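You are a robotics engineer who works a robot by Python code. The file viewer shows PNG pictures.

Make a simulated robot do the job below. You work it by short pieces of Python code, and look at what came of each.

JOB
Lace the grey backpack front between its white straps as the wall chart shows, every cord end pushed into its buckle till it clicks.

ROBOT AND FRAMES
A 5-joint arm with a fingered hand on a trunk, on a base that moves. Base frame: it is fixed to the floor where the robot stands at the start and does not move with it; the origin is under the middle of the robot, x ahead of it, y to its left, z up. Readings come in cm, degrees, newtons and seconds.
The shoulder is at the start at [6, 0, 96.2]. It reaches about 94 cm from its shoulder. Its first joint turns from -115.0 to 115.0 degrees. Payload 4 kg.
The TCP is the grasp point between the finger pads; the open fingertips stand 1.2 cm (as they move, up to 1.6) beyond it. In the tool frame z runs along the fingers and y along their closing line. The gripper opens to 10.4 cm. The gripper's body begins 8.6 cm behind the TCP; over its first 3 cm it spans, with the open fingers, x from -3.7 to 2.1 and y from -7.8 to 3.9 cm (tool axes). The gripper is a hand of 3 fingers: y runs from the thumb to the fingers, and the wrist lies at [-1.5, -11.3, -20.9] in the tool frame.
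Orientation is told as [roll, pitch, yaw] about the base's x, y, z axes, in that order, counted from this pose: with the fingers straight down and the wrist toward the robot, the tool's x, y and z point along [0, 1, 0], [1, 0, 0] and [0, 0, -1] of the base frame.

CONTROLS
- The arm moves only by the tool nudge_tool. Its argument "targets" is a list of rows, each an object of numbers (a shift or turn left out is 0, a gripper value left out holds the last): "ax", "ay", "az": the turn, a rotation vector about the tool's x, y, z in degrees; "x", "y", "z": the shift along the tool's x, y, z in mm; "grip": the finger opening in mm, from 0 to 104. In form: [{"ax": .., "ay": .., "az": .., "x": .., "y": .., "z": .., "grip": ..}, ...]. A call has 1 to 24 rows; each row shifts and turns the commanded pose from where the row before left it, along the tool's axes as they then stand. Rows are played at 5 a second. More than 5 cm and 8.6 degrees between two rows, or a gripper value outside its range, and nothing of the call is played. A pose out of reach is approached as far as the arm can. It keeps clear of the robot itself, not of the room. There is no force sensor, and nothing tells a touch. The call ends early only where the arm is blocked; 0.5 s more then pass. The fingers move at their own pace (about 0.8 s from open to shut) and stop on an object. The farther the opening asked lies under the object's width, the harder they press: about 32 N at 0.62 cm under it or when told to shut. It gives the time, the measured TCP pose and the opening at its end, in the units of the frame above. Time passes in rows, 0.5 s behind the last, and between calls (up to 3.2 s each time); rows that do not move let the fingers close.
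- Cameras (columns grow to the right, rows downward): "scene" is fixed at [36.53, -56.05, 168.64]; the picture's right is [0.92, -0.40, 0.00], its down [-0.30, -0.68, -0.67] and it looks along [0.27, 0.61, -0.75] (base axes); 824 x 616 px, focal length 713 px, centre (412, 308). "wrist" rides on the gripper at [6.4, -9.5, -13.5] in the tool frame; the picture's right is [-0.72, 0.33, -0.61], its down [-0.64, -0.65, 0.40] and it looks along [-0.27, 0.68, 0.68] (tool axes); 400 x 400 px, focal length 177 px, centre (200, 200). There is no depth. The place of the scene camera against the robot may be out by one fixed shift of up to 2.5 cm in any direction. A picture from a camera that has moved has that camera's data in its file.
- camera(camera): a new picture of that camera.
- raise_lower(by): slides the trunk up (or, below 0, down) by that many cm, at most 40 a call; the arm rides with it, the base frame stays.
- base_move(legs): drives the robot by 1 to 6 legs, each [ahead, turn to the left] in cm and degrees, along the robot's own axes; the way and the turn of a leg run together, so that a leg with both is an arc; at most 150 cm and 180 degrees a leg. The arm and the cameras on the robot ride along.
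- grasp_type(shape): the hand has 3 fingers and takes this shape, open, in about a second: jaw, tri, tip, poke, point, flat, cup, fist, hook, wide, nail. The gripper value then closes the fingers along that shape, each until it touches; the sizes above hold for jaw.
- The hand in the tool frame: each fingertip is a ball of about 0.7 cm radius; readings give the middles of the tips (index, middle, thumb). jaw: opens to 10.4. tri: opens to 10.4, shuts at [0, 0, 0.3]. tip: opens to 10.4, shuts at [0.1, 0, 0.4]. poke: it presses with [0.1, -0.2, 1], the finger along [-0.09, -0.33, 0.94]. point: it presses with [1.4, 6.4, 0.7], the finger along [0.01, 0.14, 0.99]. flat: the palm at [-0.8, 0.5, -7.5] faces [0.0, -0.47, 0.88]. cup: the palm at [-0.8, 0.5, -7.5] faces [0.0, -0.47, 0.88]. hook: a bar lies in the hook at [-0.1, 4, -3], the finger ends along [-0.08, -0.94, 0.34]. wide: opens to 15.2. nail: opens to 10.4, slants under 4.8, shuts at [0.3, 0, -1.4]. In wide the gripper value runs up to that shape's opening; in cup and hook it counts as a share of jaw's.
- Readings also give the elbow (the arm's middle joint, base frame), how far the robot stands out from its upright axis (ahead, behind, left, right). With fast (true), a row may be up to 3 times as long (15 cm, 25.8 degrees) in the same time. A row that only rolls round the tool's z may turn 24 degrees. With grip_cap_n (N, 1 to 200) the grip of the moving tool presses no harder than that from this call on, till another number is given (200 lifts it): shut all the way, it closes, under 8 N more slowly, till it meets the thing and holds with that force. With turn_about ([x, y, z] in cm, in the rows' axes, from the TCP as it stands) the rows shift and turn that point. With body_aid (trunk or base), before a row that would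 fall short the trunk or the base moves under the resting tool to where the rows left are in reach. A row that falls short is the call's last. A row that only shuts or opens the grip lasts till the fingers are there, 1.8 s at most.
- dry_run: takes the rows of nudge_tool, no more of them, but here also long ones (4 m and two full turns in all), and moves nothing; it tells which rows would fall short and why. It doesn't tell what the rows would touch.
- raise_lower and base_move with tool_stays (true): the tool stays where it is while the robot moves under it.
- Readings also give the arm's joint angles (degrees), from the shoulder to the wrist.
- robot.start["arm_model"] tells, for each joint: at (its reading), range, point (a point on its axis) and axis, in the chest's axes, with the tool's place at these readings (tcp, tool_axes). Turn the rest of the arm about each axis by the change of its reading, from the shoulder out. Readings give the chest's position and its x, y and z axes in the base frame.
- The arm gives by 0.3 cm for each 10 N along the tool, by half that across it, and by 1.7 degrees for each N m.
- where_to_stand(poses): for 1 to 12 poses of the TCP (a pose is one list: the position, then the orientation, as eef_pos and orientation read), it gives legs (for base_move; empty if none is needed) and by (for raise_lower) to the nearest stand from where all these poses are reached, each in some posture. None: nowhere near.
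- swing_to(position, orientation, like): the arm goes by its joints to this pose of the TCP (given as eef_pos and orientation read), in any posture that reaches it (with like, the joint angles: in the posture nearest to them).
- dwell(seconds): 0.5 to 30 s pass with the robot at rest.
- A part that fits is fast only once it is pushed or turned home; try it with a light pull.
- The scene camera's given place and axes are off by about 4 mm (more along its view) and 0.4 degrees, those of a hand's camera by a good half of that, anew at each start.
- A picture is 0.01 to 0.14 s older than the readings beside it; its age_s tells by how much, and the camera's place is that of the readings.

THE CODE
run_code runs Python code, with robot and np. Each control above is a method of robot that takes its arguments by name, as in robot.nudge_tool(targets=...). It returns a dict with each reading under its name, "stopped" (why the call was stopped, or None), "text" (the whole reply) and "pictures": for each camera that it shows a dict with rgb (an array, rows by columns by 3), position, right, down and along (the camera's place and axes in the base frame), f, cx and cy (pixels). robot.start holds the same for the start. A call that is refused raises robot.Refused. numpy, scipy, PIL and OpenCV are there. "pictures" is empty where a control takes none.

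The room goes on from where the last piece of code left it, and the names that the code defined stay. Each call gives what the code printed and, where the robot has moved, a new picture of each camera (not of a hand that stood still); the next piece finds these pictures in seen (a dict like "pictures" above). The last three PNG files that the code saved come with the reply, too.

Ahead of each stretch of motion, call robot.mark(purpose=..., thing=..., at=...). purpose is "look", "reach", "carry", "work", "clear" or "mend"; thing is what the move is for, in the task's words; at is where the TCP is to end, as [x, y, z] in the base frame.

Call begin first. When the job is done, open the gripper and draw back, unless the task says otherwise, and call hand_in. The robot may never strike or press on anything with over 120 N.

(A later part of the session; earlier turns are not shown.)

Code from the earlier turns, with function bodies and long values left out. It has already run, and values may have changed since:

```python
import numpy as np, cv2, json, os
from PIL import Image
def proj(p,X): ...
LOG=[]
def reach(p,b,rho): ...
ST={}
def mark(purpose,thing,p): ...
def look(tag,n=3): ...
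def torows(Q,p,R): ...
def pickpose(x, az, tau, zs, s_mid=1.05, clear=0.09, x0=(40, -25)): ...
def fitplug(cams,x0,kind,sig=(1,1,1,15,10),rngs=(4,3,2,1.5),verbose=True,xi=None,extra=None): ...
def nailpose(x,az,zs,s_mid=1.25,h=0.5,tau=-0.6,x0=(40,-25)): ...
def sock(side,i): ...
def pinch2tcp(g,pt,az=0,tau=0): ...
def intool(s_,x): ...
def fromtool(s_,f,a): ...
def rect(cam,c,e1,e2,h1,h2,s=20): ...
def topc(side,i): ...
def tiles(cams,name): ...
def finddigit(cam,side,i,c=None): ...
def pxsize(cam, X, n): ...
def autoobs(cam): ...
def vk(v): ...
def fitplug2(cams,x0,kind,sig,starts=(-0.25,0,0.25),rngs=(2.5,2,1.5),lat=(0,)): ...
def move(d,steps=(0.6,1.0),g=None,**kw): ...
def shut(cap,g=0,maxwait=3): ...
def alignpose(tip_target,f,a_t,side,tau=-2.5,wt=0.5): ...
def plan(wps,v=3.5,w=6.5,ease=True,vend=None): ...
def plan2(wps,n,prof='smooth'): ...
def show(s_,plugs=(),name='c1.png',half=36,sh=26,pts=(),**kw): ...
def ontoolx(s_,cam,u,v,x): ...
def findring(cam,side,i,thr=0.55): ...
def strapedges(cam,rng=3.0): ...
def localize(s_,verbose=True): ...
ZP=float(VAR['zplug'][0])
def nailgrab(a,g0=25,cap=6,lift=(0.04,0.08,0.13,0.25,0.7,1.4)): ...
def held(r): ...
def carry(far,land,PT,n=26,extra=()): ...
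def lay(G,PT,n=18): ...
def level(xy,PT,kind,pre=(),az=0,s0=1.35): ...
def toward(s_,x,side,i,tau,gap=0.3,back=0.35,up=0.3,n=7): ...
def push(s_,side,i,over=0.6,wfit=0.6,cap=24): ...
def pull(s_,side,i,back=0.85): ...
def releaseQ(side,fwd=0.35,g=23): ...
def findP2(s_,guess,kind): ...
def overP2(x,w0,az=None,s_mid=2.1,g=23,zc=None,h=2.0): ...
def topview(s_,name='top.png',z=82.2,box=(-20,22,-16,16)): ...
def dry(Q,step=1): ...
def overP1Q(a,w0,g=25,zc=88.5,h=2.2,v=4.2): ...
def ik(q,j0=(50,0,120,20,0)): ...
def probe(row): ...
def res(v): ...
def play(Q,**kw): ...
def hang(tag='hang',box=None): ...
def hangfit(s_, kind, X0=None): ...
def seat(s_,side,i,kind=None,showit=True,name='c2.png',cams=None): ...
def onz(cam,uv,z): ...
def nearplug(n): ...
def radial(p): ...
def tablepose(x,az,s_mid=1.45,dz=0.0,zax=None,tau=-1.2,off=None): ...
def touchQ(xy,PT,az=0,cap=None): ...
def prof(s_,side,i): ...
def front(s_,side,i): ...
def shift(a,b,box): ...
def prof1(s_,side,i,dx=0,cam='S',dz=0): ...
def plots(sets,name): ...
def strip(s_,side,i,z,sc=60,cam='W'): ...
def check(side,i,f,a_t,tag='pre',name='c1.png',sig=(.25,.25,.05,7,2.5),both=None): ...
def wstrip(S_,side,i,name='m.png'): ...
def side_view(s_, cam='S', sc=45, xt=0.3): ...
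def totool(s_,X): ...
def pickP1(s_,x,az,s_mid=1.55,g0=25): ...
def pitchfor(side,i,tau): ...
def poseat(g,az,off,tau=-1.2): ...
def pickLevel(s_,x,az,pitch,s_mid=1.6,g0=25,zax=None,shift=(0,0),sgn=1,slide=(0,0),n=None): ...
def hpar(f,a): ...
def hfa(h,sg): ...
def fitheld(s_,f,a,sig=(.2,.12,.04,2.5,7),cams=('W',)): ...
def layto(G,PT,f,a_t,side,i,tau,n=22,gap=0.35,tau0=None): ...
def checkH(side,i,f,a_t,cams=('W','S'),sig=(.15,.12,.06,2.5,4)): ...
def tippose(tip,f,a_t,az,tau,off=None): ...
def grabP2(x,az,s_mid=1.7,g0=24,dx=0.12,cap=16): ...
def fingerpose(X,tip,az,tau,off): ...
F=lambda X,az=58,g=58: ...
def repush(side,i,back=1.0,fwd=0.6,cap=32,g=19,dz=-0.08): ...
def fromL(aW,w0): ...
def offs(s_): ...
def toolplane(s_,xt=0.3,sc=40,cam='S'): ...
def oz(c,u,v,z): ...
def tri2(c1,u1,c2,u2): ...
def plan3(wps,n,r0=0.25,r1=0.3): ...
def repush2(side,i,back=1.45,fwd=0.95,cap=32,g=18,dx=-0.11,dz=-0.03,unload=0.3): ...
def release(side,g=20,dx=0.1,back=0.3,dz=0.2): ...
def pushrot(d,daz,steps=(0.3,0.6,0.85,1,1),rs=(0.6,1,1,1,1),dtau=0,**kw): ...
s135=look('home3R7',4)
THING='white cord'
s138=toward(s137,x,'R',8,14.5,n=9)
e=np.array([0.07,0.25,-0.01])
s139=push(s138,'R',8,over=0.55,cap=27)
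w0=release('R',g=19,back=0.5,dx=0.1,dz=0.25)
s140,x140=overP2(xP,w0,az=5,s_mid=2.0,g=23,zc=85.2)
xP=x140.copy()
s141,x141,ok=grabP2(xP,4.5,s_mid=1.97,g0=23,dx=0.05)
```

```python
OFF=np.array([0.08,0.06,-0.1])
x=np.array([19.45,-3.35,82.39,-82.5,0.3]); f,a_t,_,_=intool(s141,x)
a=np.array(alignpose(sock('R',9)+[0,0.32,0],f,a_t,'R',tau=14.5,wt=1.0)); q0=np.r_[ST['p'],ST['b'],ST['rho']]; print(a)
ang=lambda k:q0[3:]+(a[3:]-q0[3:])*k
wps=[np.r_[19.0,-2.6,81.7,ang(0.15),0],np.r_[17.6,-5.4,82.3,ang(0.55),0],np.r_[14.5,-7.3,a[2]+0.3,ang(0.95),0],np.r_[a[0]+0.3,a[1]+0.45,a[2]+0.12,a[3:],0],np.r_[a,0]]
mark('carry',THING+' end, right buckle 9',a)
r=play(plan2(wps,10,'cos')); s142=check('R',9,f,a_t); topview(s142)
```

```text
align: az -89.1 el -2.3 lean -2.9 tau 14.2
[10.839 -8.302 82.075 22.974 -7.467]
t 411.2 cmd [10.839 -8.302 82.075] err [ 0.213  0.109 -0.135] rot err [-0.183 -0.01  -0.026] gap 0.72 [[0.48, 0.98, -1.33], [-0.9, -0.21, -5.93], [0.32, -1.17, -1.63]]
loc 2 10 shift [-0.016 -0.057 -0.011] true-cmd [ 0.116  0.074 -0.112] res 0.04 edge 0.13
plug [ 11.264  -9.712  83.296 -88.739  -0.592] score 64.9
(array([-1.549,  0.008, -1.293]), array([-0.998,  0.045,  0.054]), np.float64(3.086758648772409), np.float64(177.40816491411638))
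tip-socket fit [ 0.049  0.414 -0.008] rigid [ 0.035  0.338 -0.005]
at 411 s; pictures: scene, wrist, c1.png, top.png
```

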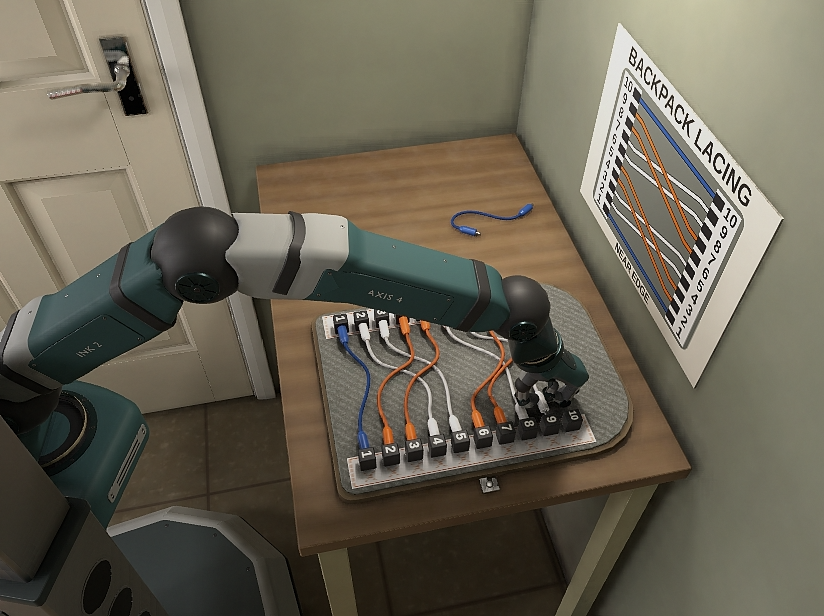

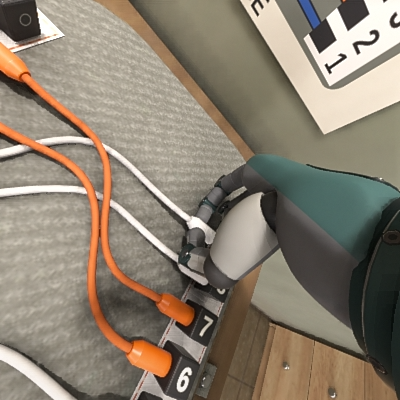

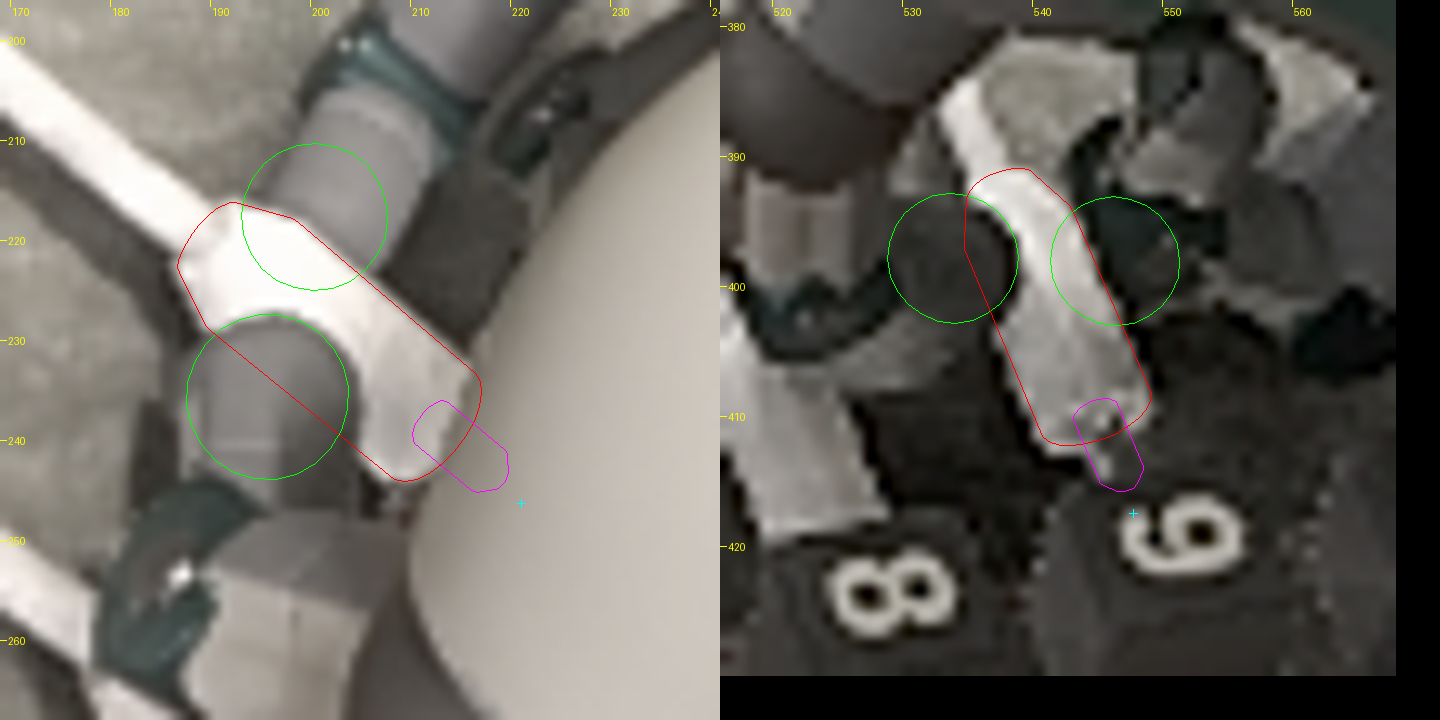

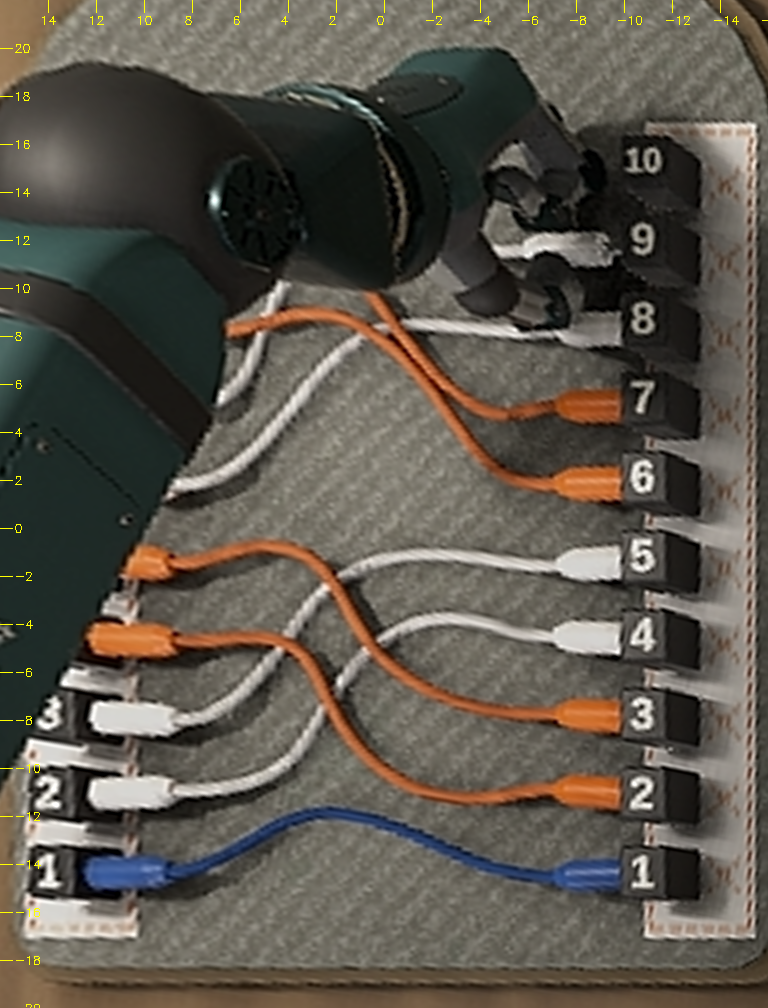

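```python
e=np.array([0.02,0.37,-0.02]); s142['e']=(e,e)
s143=push(s142,'R',9,over=0.53,cap=27)
Image.fromarray(np.vstack([np.hstack([strip(s,'R',i,83.29),strip(s,'R',i,83.29,cam='S')]) for s,i in ((s143,9),(s139,8),(s143,7),(s143,6))])).save('m.png')
```

```text
t 413.1 cmd [ 10.819 -10.102  82.095] err [0.192 0.617 0.075] rot err [-0.057 -0.774 -1.1  ] gap 0.63 [[0.31, 0.99, -1.43], [-0.93, -0.35, -5.9], [0.41, -1.06, -1.55]]
loc 2 14 shift [ 0.017  0.005 -0.126] true-cmd [ 0.191  0.588 -0.132] res 0.18 edge -0.1
plug [ 11.333 -10.852  83.232 -90.479   0.663] score 56.5
PUSH proud 0.17 force 34.2 face-socket [ 0.097  0.174 -0.062]
at 413 s; pictures: scene, wrist, c2.png, m.png
```

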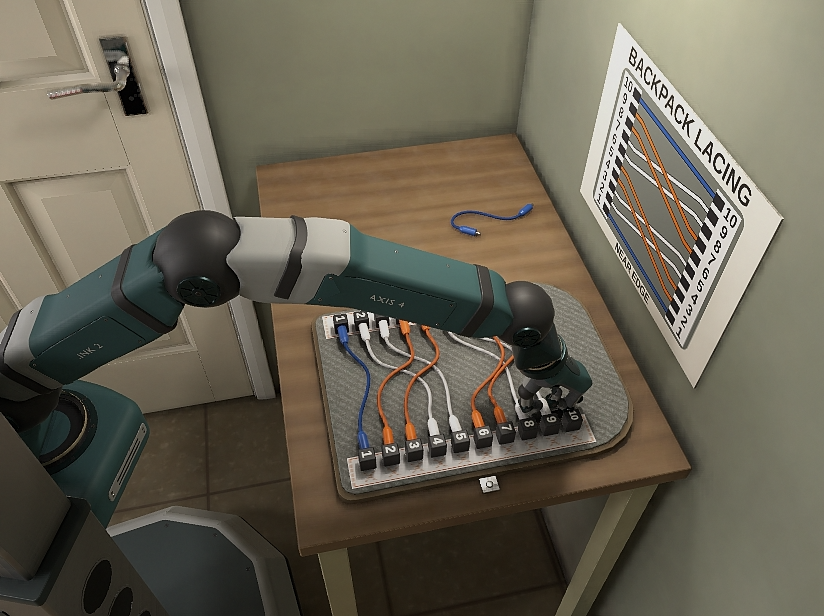

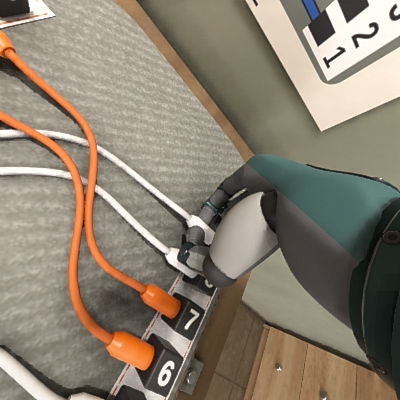

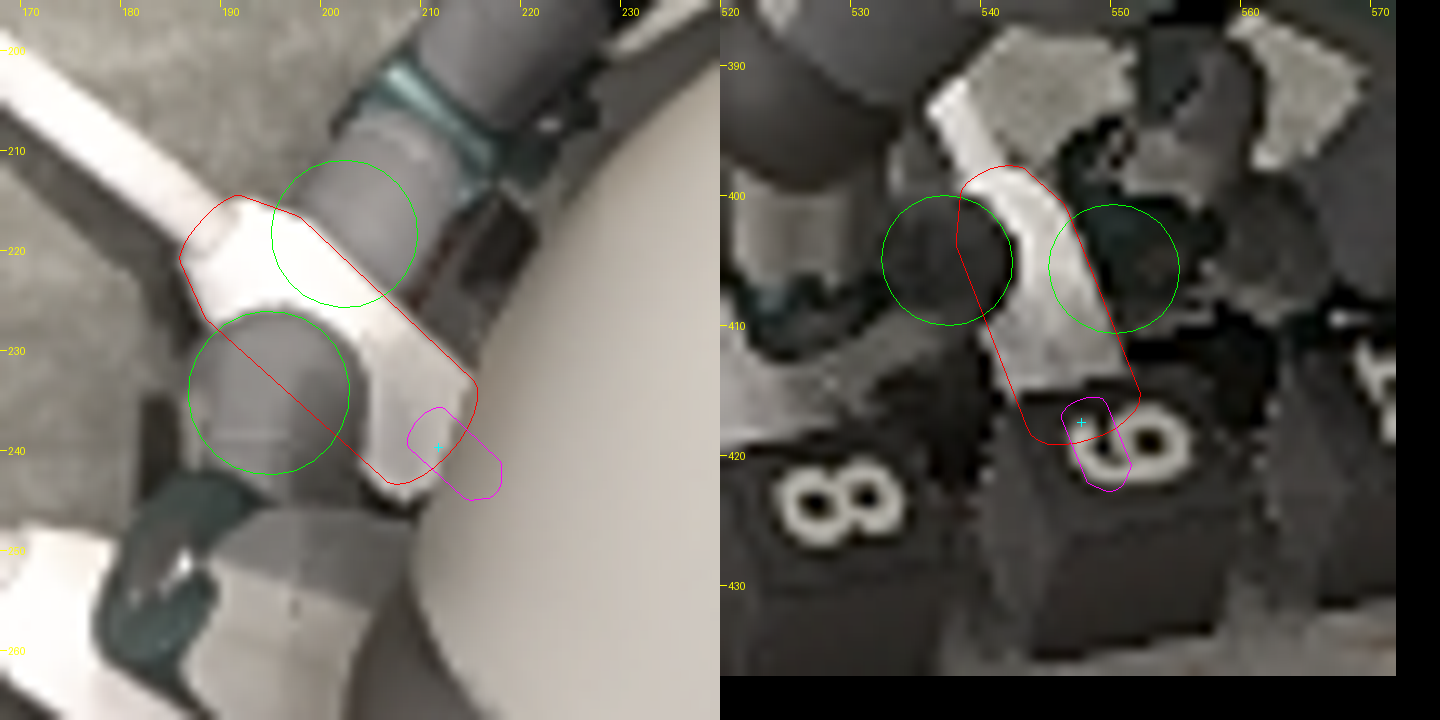

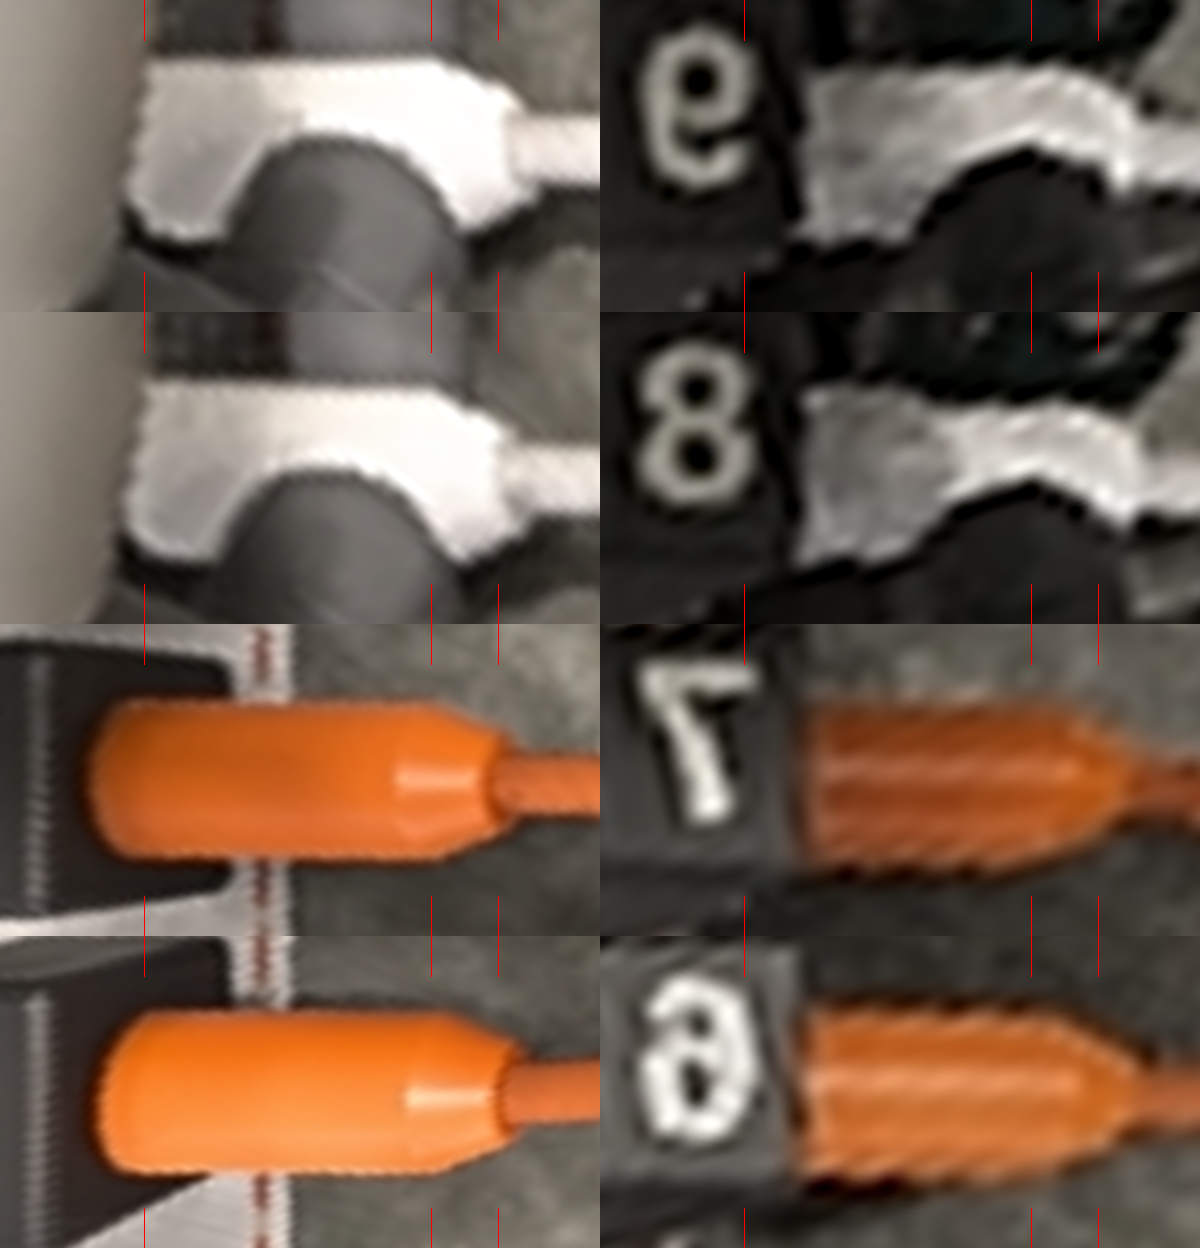

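```python
r=pushrot([-0.05,-0.03,0.17],1.5,steps=(0.5,1,1),rs=(0.6,1,1))
s144=look('home2R9',4); localize(s144); print(s144['T'])
Image.fromarray(np.vstack([np.hstack([strip(s,'R',i,83.29),strip(s,'R',i,83.29,cam='S')]) for s,i in ((s143,9),(s144,9),(s144,7))])).save('m.png')
```

```text
-1.287616388251279 14.181153678481675 [ 10.78 -10.16  82.27  23.16 -10.98   0.  ]
t 413.9 cmd [ 10.783 -10.159  82.271] err [ 0.187  0.625 -0.261] rot err [-0.054 -0.6   -0.906] gap 0.61 [[0.3, 1.07, -1.24], [-0.93, -0.35, -5.9], [0.41, -1.06, -1.55]]
loc 2 14 shift [ 0.042 -0.034 -0.034] true-cmd [ 0.159  0.513 -0.256] res 0.11 edge -0.04
[[ 12.269  -9.214  82.922]
 [ 12.082 -10.041  87.875]
 [ 10.277  -9.117  83.739]]
at 414 s; pictures: scene, wrist, m.png
```

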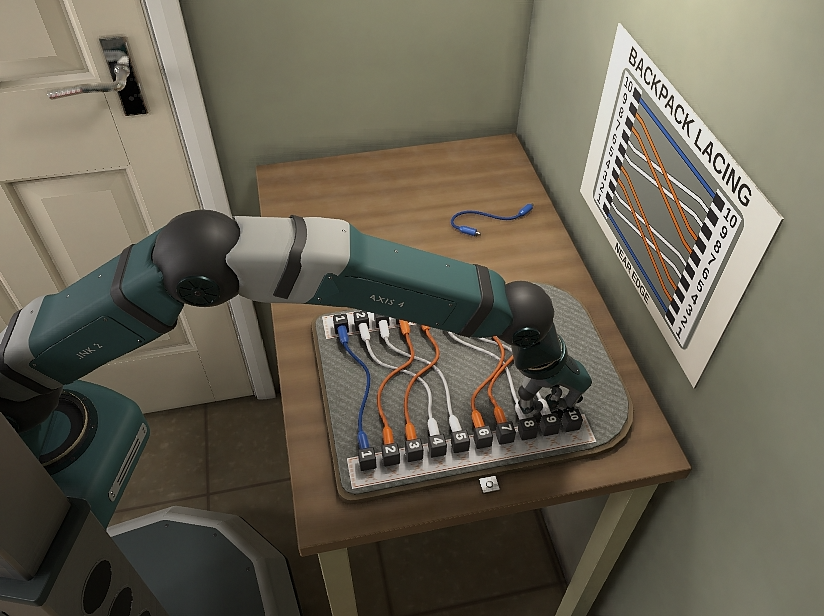

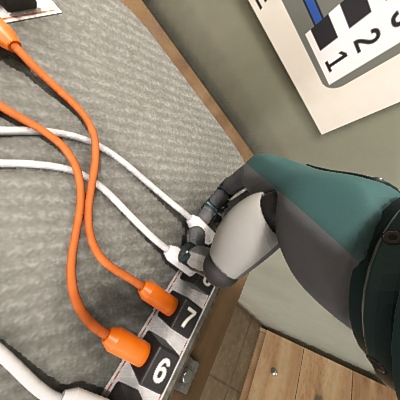

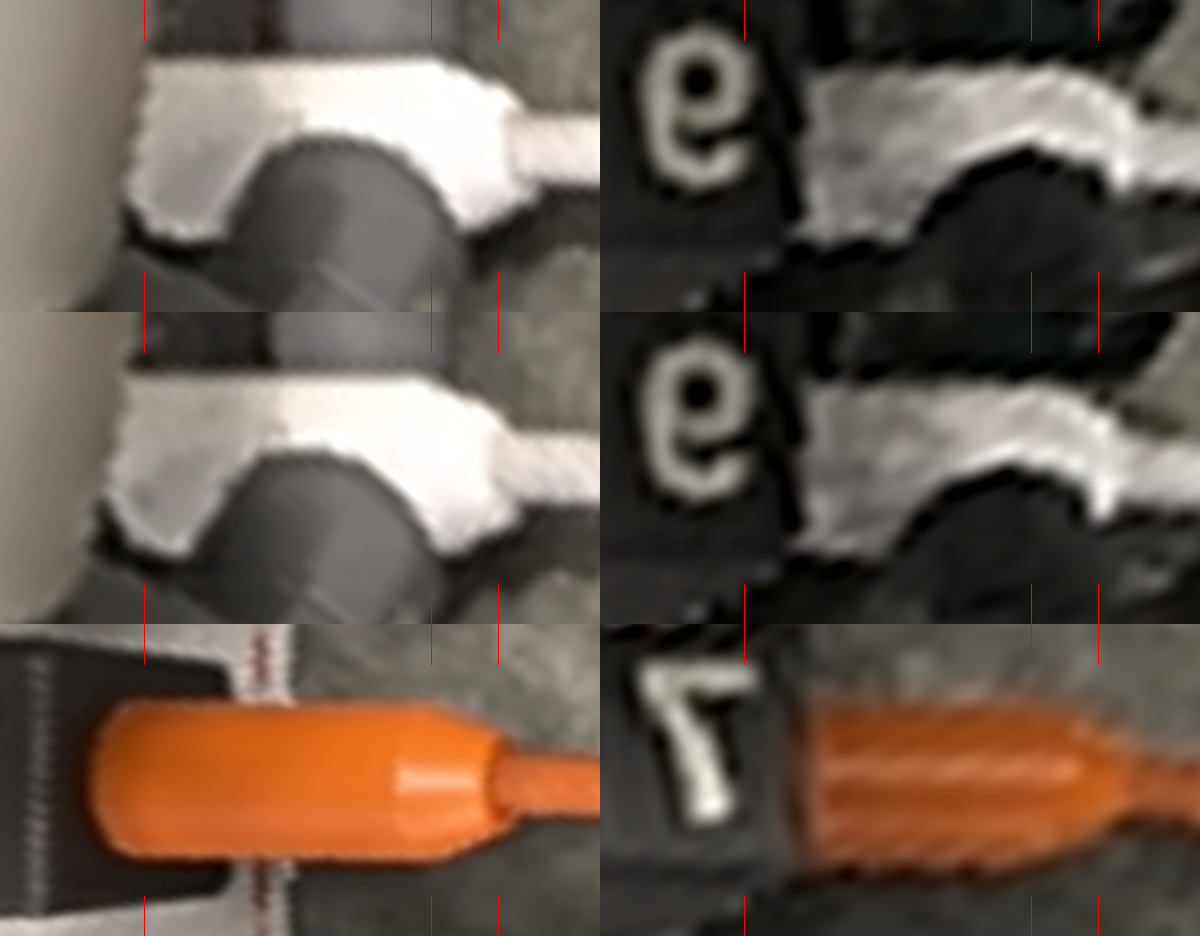

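```python
def visible(s_,side,i):
    c=s_['W']; Sx=sock(side,i); sg=1 if side=='L' else -1
    P_=np.array([Sx+[0,sg*0.8,0.6],Sx+[0,-sg*3.2,0]]); uv=proj(c,P_); d=(P_-c['position'])@c['along']
    if (d<1).any() or (uv<6).any() or (uv>394).any(): return None
    return np.linalg.norm(Sx-c['position'])
def stripm(s_,side,i,cam='W'):
    im=strip(s_,side,i,83.29,cam=cam); sg=1 if side=='L' else -1; d=s_[cam]['position']-sock(side,i); dy=-sg*d[1]   # camera in front of the face: dy>0
    fa=-0.625*dy/(d[2]-0.625); ra=3.0-0.35*(dy-3.0)/(d[2]-0.35); te=-1.13*dy/(d[2]-1.13)
    for y,col in ((fa,(0,255,0)),(ra,(0,255,255)),(te,(255,255,0))):
        c=int(round((1.2+y)*120)); 
        for y0 in range(50,270,24): cv2.line(im,(c,y0),(c,y0+8),col,1)
    cv2.putText(im,'%s%d %s t%d dx%.0f dy%.0f dz%.0f'%(side,i,s_['tag'],s_['r']['time_s'],d[0],dy,d[2]),(5,305),0,0.6,(255,255,0),1); return im
for i in range(1,10):
    print('R',i,[(k,s['tag'],int(s['r']['time_s']),round(visible(s,'R',i),0)) for k,s in enumerate(LOG) if 'W' in s and 'obs' in s and visible(s,'R',i) and visible(s,'R',i)<19 and s['r']['time_s']>190])
```

```text
R 1 [(83, 'preR3', 191, np.float64(15.0)), (84, 'homeR3', 193, np.float64(14.0)), (86, 'grabP2', 199, np.float64(18.0)), (87, 'reopen', 201, np.float64(18.0)), (88, 'grabP2', 204, np.float64(18.0)), (89, 'preR2', 206, np.float64(16.0)), (90, 'homeR2', 208, np.float64(15.0)), (109, 'preR1', 254, np.float64(18.0)), (110, 'homeR1', 256, np.float64(17.0))]
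R 2 [(83, 'preR3', 191, np.float64(16.0)), (84, 'homeR3', 193, np.float64(15.0)), (89, 'preR2', 206, np.float64(18.0)), (90, 'homeR2', 208, np.float64(17.0))]
R 3 [(83, 'preR3', 191, np.float64(18.0)), (84, 'homeR3', 193, np.float64(17.0)), (146, 'preR6', 347, np.float64(17.0)), (147, 'homeR6', 349, np.float64(16.0))]
R 4 [(146, 'preR6', 347, np.float64(17.0)), (147, 'homeR6', 349, np.float64(16.0)), (160, 'preR7', 386, np.float64(17.0)), (161, 'homeR7', 388, np.float64(17.0)), (162, 'regrip', 390, np.float64(17.0)), (163, 'home2R7', 391, np.float64(17.0)), (164, 'home3R7', 392, np.float64(17.0))]
R 5 [(144, 'overP2', 342, np.float64(17.0)), (145, 'grabP2', 345, np.float64(16.0)), (146, 'preR6', 347, np.float64(17.0)), (147, 'homeR6', 349, np.float64(16.0)), (158, 'overP2', 380, np.float64(16.0)), (159, 'lev', 384, np.float64(15.0)), (160, 'preR7', 386, np.float64(17.0)), (161, 'homeR7', 388, np.float64(16.0)), (162, 'regrip', 390, np.float64(17.0)), (163, 'home2R7', 391, np.float64(16.0)), (164, 'home3R7', 392, np.float64(16.0)), (167, 'preR8', 401, np.float64(17.0)), (168, 'homeR8', 402, np.float64(16.0))]
R 6 [(144, 'overP2', 342, np.float64(18.0)), (145, 'grabP2', 345, np.float64(17.0)), (146, 'preR6', 347, np.float64(18.0)), (147, 'homeR6', 349, np.float64(17.0)), (158, 'overP2', 380, np.float64(16.0)), (159, 'lev', 384, np.float64(16.0)), (160, 'preR7', 386, np.float64(17.0)), (161, 'homeR7', 388, np.float64(16.0)), (162, 'regrip', 390, np.float64(17.0)), (163, 'home2R7', 391, np.float64(16.0)), (164, 'home3R7', 392, np.float64(17.0)), (167, 'preR8', 401, np.float64(17.0)), (168, 'homeR8', 402, np.float64(16.0)), (171, 'preR9', 411, np.float64(17.0)), (172, 'homeR9', 413, np.float64(16.0)), (173, 'home2R9', 413, np.float64(16.0))]
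R 7 [(145, 'grabP2', 345, np.float64(18.0)), (147, 'homeR6', 349, np.float64(19.0)), (158, 'overP2', 380, np.float64(18.0)), (159, 'lev', 384, np.float64(17.0)), (160, 'preR7', 386, np.float64(18.0)), (161, 'homeR7', 388, np.float64(17.0)), (162, 'regrip', 390, np.float64(18.0)), (163, 'home2R7', 391, np.float64(17.0)), (164, 'home3R7', 392, np.float64(17.0)), (167, 'preR8', 401, np.float64(17.0)), (168, 'homeR8', 402, np.float64(16.0)), (171, 'preR9', 411, np.float64(17.0)), (172, 'homeR9', 413, np.float64(16.0)), (173, 'home2R9', 413, np.float64(16.0))]
R 8 [(159, 'lev', 384, np.float64(18.0)), (161, 'homeR7', 388, np.float64(19.0)), (162, 'regrip', 390, np.float64(19.0)), (163, 'home2R7', 391, np.float64(19.0)), (164, 'home3R7', 392, np.float64(19.0)), (166, 'lev', 398, np.float64(17.0)), (167, 'preR8', 401, np.float64(18.0)), (168, 'homeR8', 402, np.float64(17.0)), (171, 'preR9', 411, np.float64(17.0)), (172, 'homeR9', 413, np.float64(16.0)), (173, 'home2R9', 413, np.float64(16.0))]
R 9 [(166, 'lev', 398, np.float64(18.0)), (168, 'homeR8', 402, np.float64(19.0)), (171, 'preR9', 411, np.float64(18.0)), (172, 'homeR9', 413, np.float64(17.0)), (173, 'home2R9', 413, np.float64(17.0))]
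at 414 s; pictures: none, as the robot has not moved
```

```python
def grid(ims,nc,name):
    while len(ims)%nc: ims.append(ims[0]*0)
    Image.fromarray(np.vstack([np.hstack(ims[k:k+nc]) for k in range(0,len(ims),nc)])).save(name)
sel=[(90,1),(110,1),(84,2),(83,2),(146,3),(147,3),(146,4),(164,4)]
grid([stripm(LOG[k],'R',i) for k,i in sel],2,'m.png')
sel=[(144,5),(168,5),(158,6),(173,6),(171,7),(173,7),(171,8),(173,9)]
grid([stripm(LOG[k],'R',i) for k,i in sel],2,'m2.png')
```

```text
at 414 s; pictures: m.png, m2.png
```

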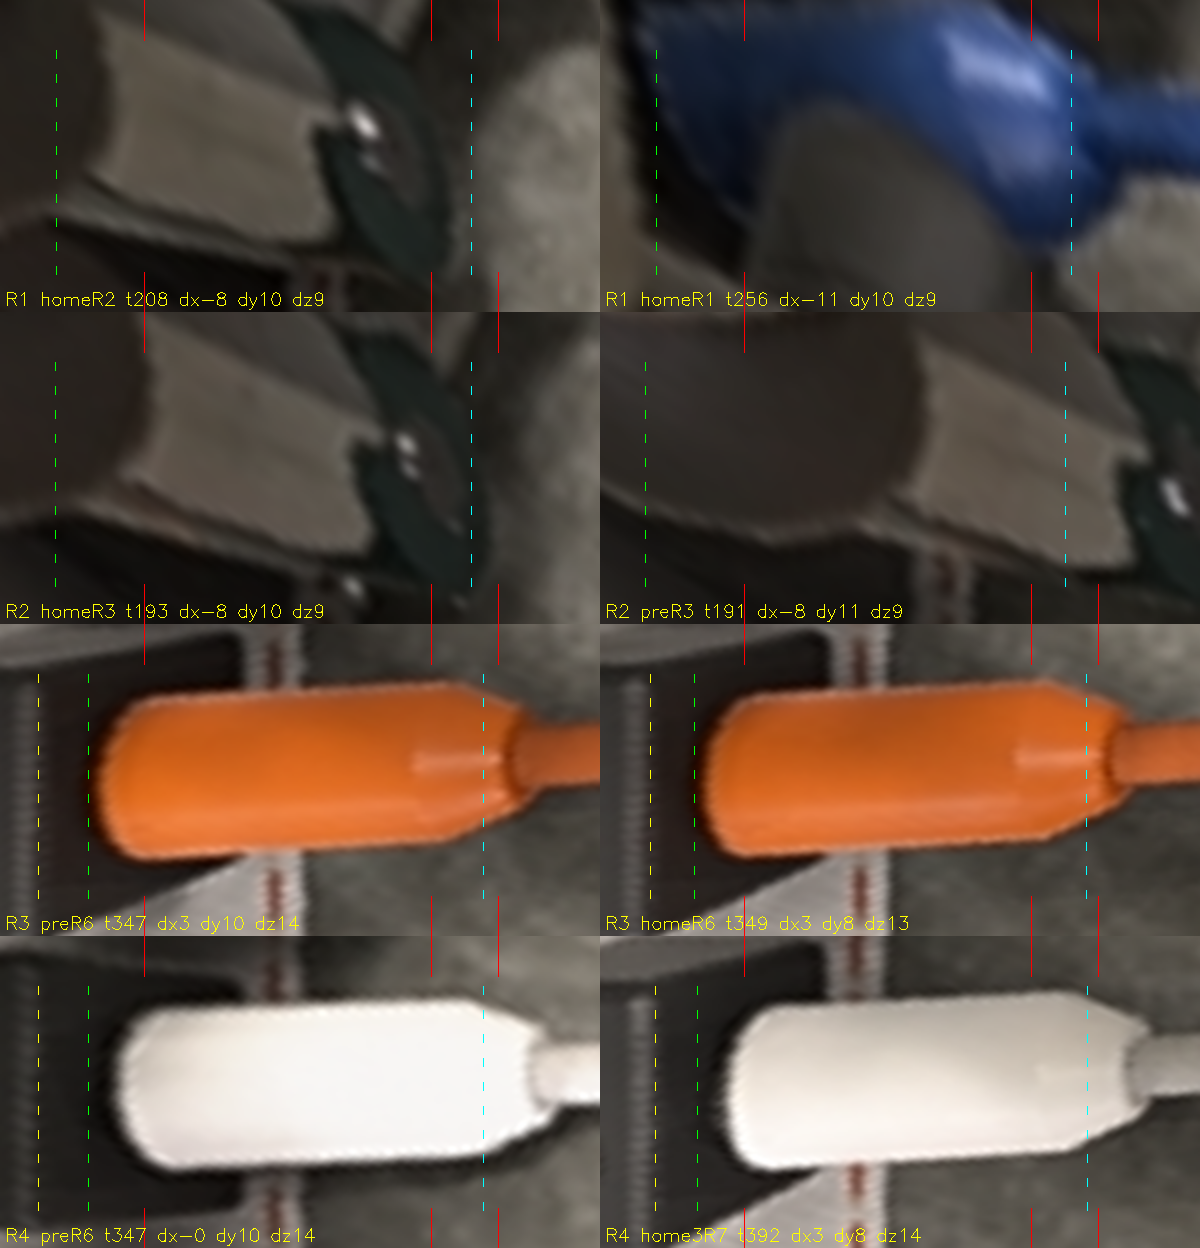

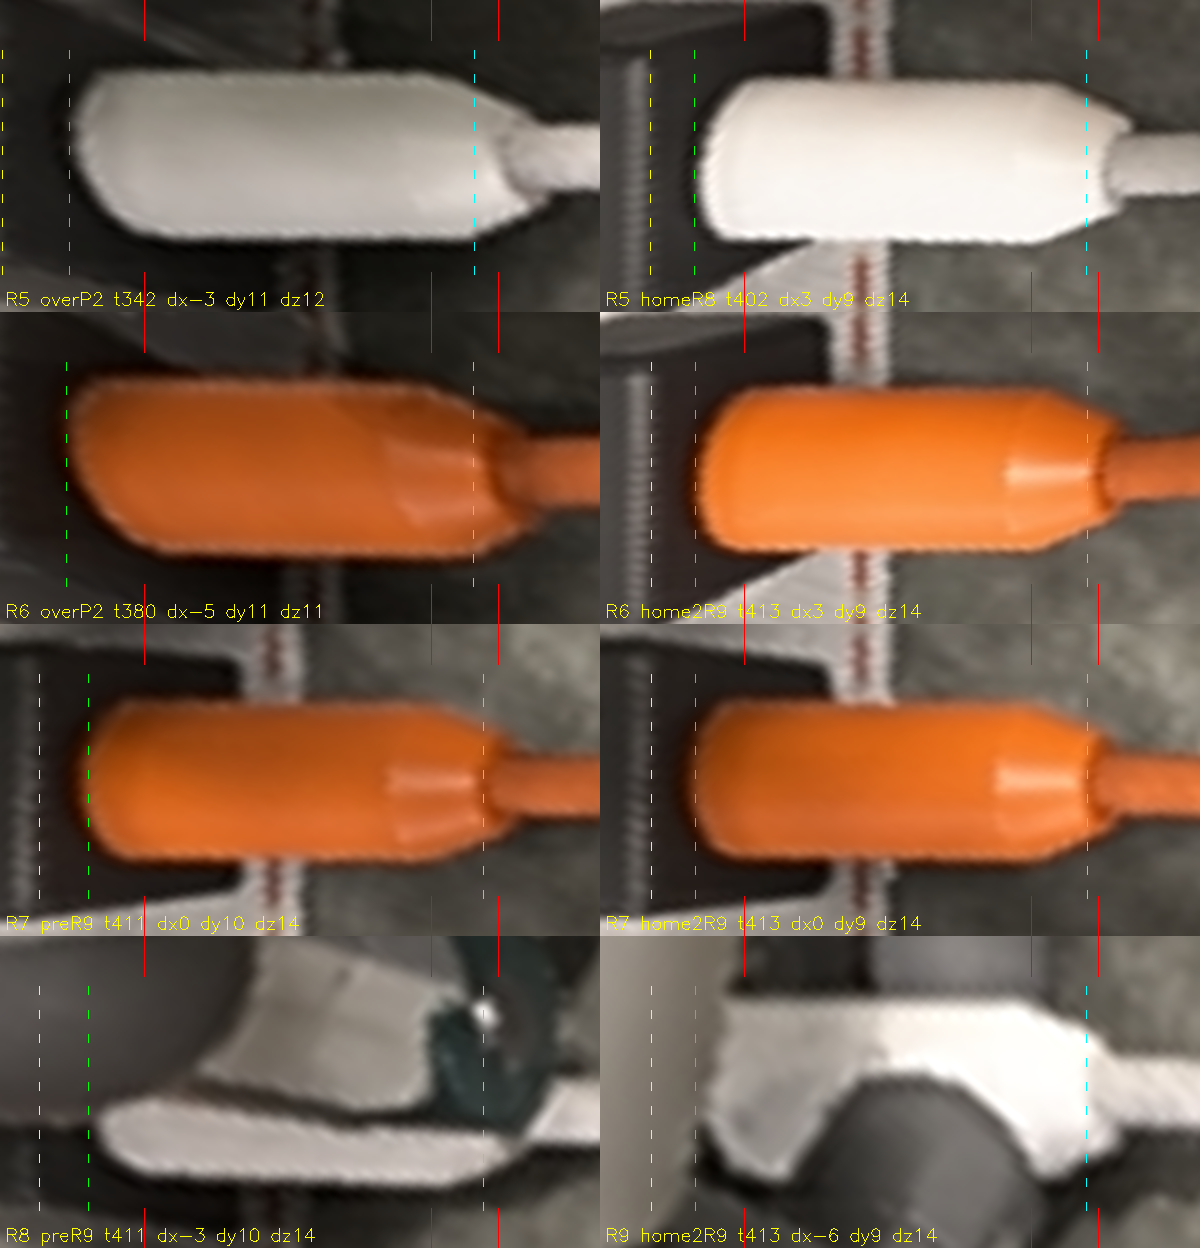

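```python
KIND='b'
xB=fitplug2([s144['S']],[12.4,30.4,ZP,-32,0],'b',(.5,.5,.02,10,.5),lat=(-.3,0,.3))
a=tablepose(xB,46,1.8)
w0=release('R',g=19,back=0.5,dx=0.1,dz=0.1); w0[0][2]+=0.1
THING='blue cord'
mark('reach','blue cord',a+[0,0,2.2,0,0])
Q=overP1Q(a,w0,g=25,zc=88.3,v=4.2); print(len(Q)); r=play(Q)
s145=look('overB',4)
x145=fitplug2([s145['W'],s145['S']],xB,'b',(.4,.4,.03,6,.5)); show(s145,[x145],half=45); topview(s145); print(s145['T'])
```

```text
plug [ 12.401  30.347  80.763 -34.326  -0.002] score 35.5
pose [11.36  30.901 79.44 ] b,rho 41.3 -26.3 lean -17.0 reach 61.7 misalign 9.7
t 415.0 cmd [10.883 -9.659 82.371] err [0.103 0.149 0.269] rot err [-0.495 -0.219 -0.158] gap 1.9 [[0.14, 1.63, -1.27], [-0.91, -0.63, -5.09], [0.28, -1.71, -1.53]]
13
t 418.1 cmd [11.36  30.901 81.64 ] err [-0.038  0.077 -0.11 ] rot err [ 0.052 -0.011 -0.172] gap 2.4 [[0.19, 1.97, -1.25], [-0.91, -0.33, -4.67], [0.21, -1.99, -1.45]]
plug [ 12.379  30.334  80.767 -34.77   -0.013] score 71.2
[[12.303 32.72  82.767]
 [10.696 30.978 86.314]
 [ 9.5   29.918 82.875]]
at 418 s; pictures: scene, wrist, c1.png, top.png
```

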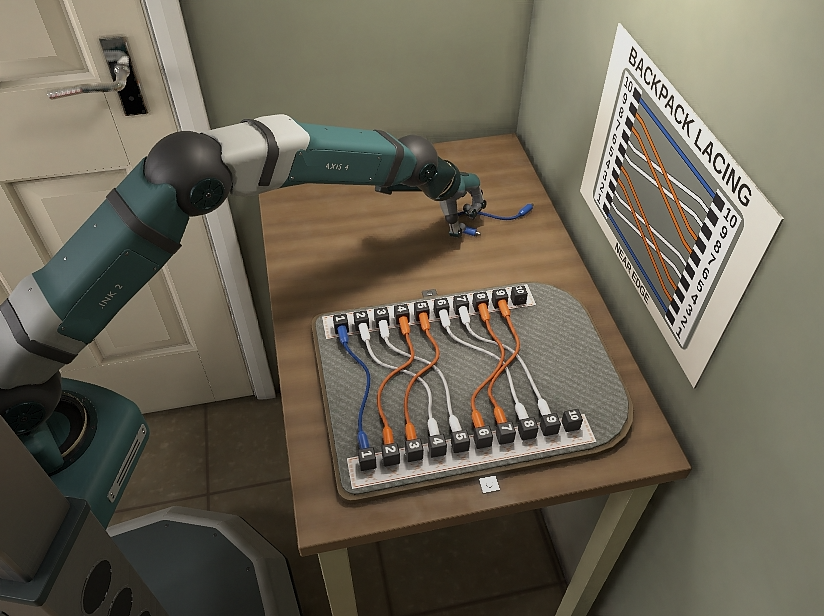

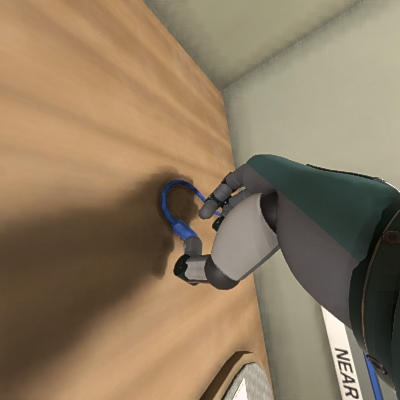

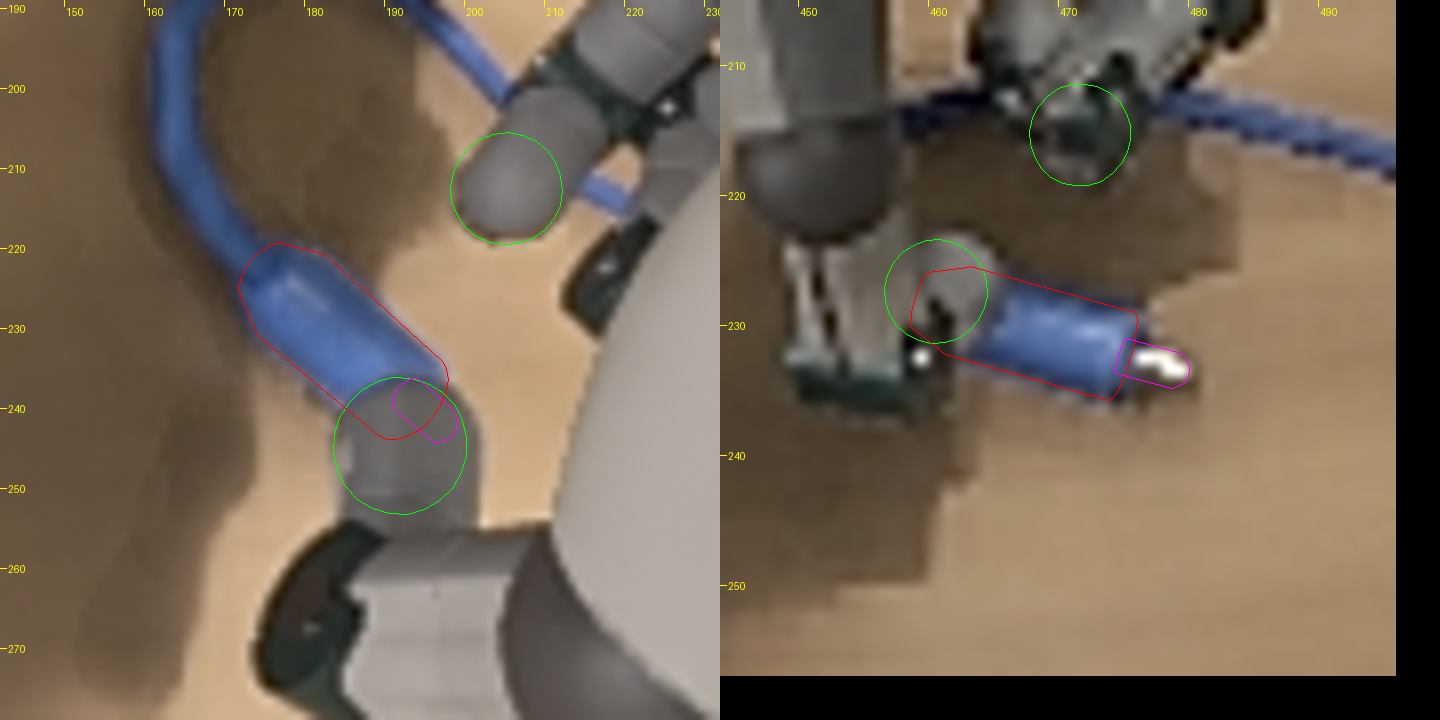

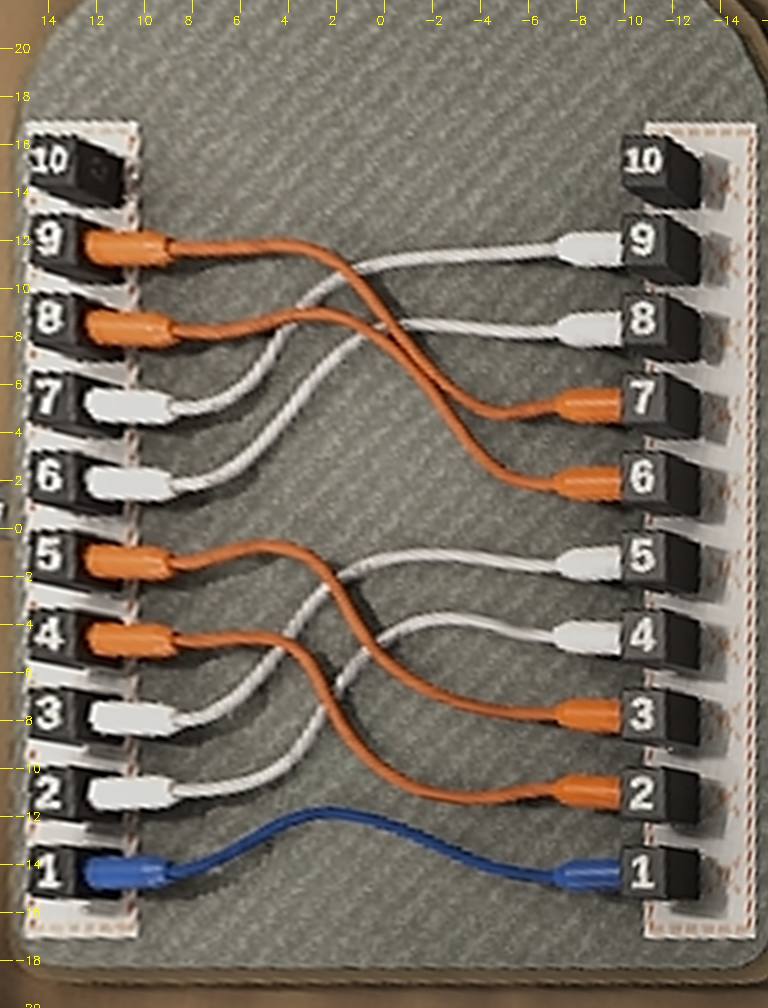

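```python
print(offs(s145))
s146,x146,ok=pickLevel(s145,x145,46,-6.5,s_mid=1.82,g0=25,sgn=-1,slide=(0.3,-0.6))
```

```text
[ 0.044  0.049 -0.095]
az 46 -> 32.5 lean -17.0 -> -6.5
t 421.0 cmd [11.427 30.419 79.337] err [-0.011  0.19   0.053] rot err [-0.32   0.006 -0.159] gap 0.91 [[0.26, 1.0, -1.41], [-0.93, -0.3, -5.3], [0.25, -1.43, -1.44]]
t 422.0 cmd [11.427 30.419 79.457] err [-0.018  0.016  0.063] rot err [-0.32   0.006 -0.159] gap 0.76 [[0.43, 1.08, -1.4], [-0.9, -0.3, -5.77], [0.26, -1.32, -1.55]]
tips apart 2.41
tips [11.94  31.539 80.854] [ 9.996 30.119 80.964]
plug [ 12.184  29.257  80.774 -50.792   0.221] score 38.6
(array([-1.605,  0.056, -1.111]), array([-0.987,  0.116,  0.112]), np.float64(6.4276407463660785), np.float64(173.27904619830036))
at 422 s; pictures: scene, wrist, c1.png
```

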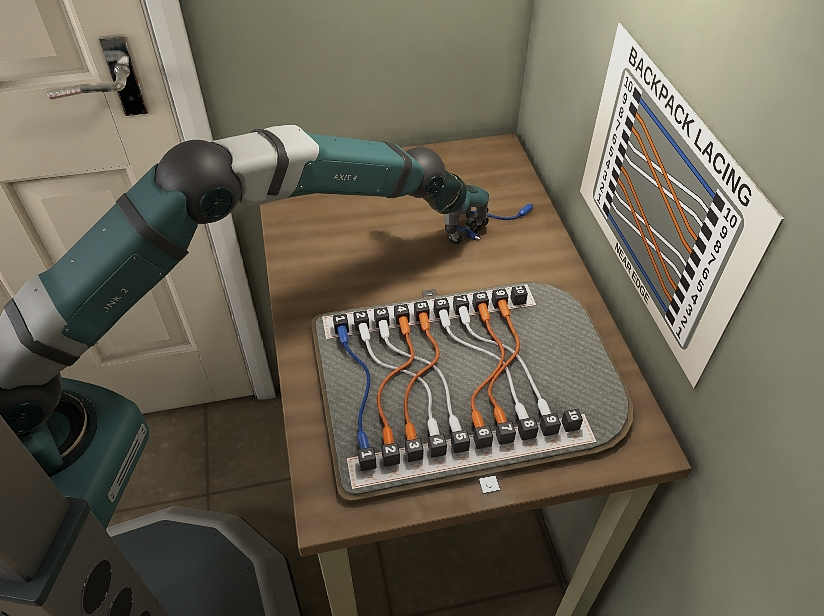

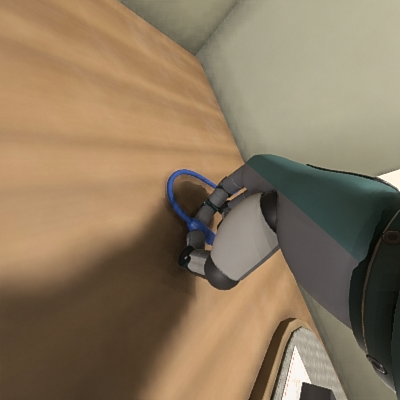

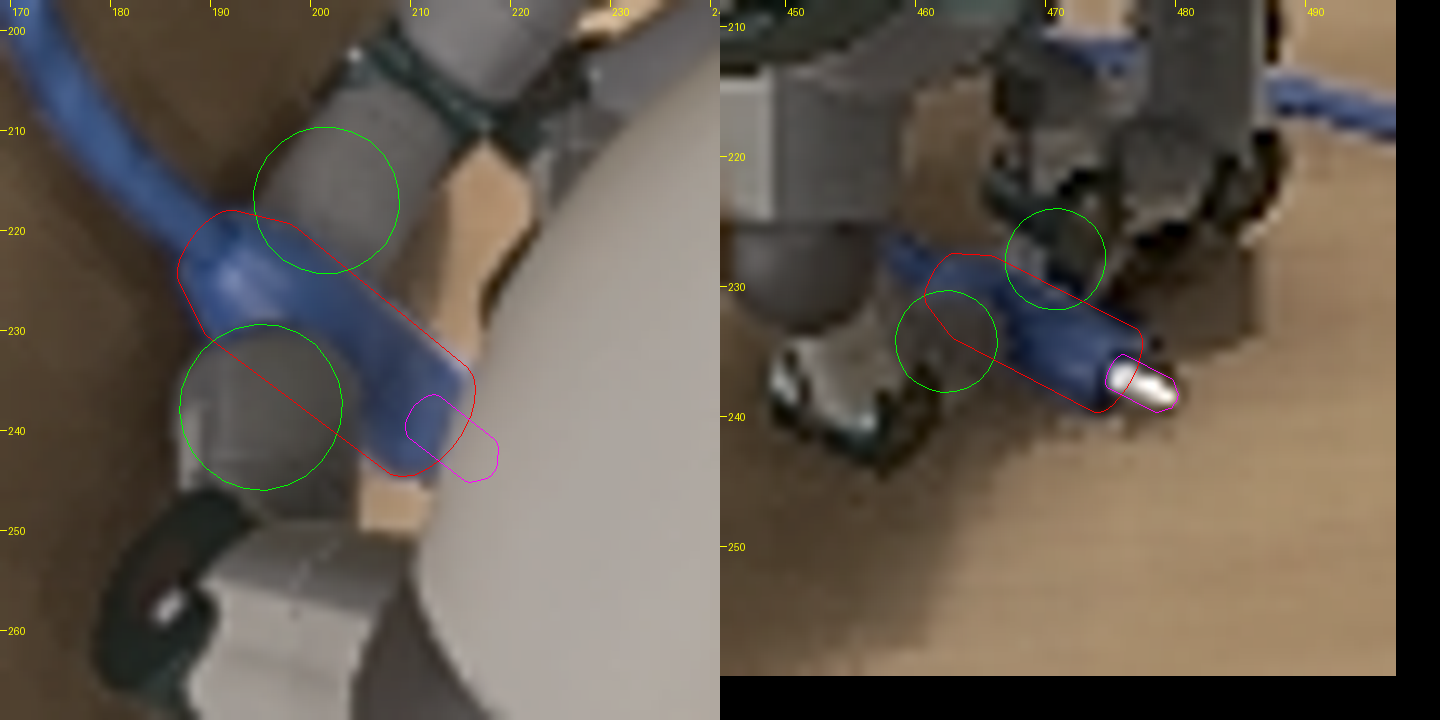

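```python
PT=np.array([0.33,-0.15,-1.45]); p=ST['p']; b,rho=ST['b'],ST['rho']; print(b,rho)
end=pinch2tcp([17.6,6.6,104.3],PT); print(np.round(end,1))
wps=[[p[0]+0.05,p[1],p[2]+1.5,b,rho,0],[13,30.4,87,b+1.5,rho+1,0],[15.5,29.8,95,b+5,rho+3,0],[16.8,26.5,101.8,b+6,rho+6,0],[17.3,20,104.6,b+3,rho+11,0],[17.7,12,104.4,end[3]+1,end[4]-1,0],end+[0]]
Q=plan3(wps,19,0.35,0.45); print(max(reach(q[:3],q[3],q[4]) for q in Q), min(ik(q)[2] for q in Q)); dry(Q)
mark('carry','blue cord',end)
r=play(Q,grip_cap_n=12); held(r)
```

```text
38.67198257129713 -10.437651127097908
[ 17.7   6.3 102.8  37.1   5. ]
max step 33.4 4.6
69.12513689947053 28.31409427898913
every row is in reach
fingertips at the last pose, as now bent (base frame): [[87.5, 3.2, 104.3], [86.0, 2.0, 108.6], [85.2, 3.5, 104.3]]
t 426.2 cmd [ 17.75    6.347 102.835] err [0.003 0.02  0.115] rot err [ 0.003 -0.039 -0.049] gap 0.72 [[0.43, 1.08, -1.4], [-0.89, -0.28, -5.89], [0.26, -1.32, -1.55]]
tips apart 2.41
at 426 s; pictures: scene, wrist
```

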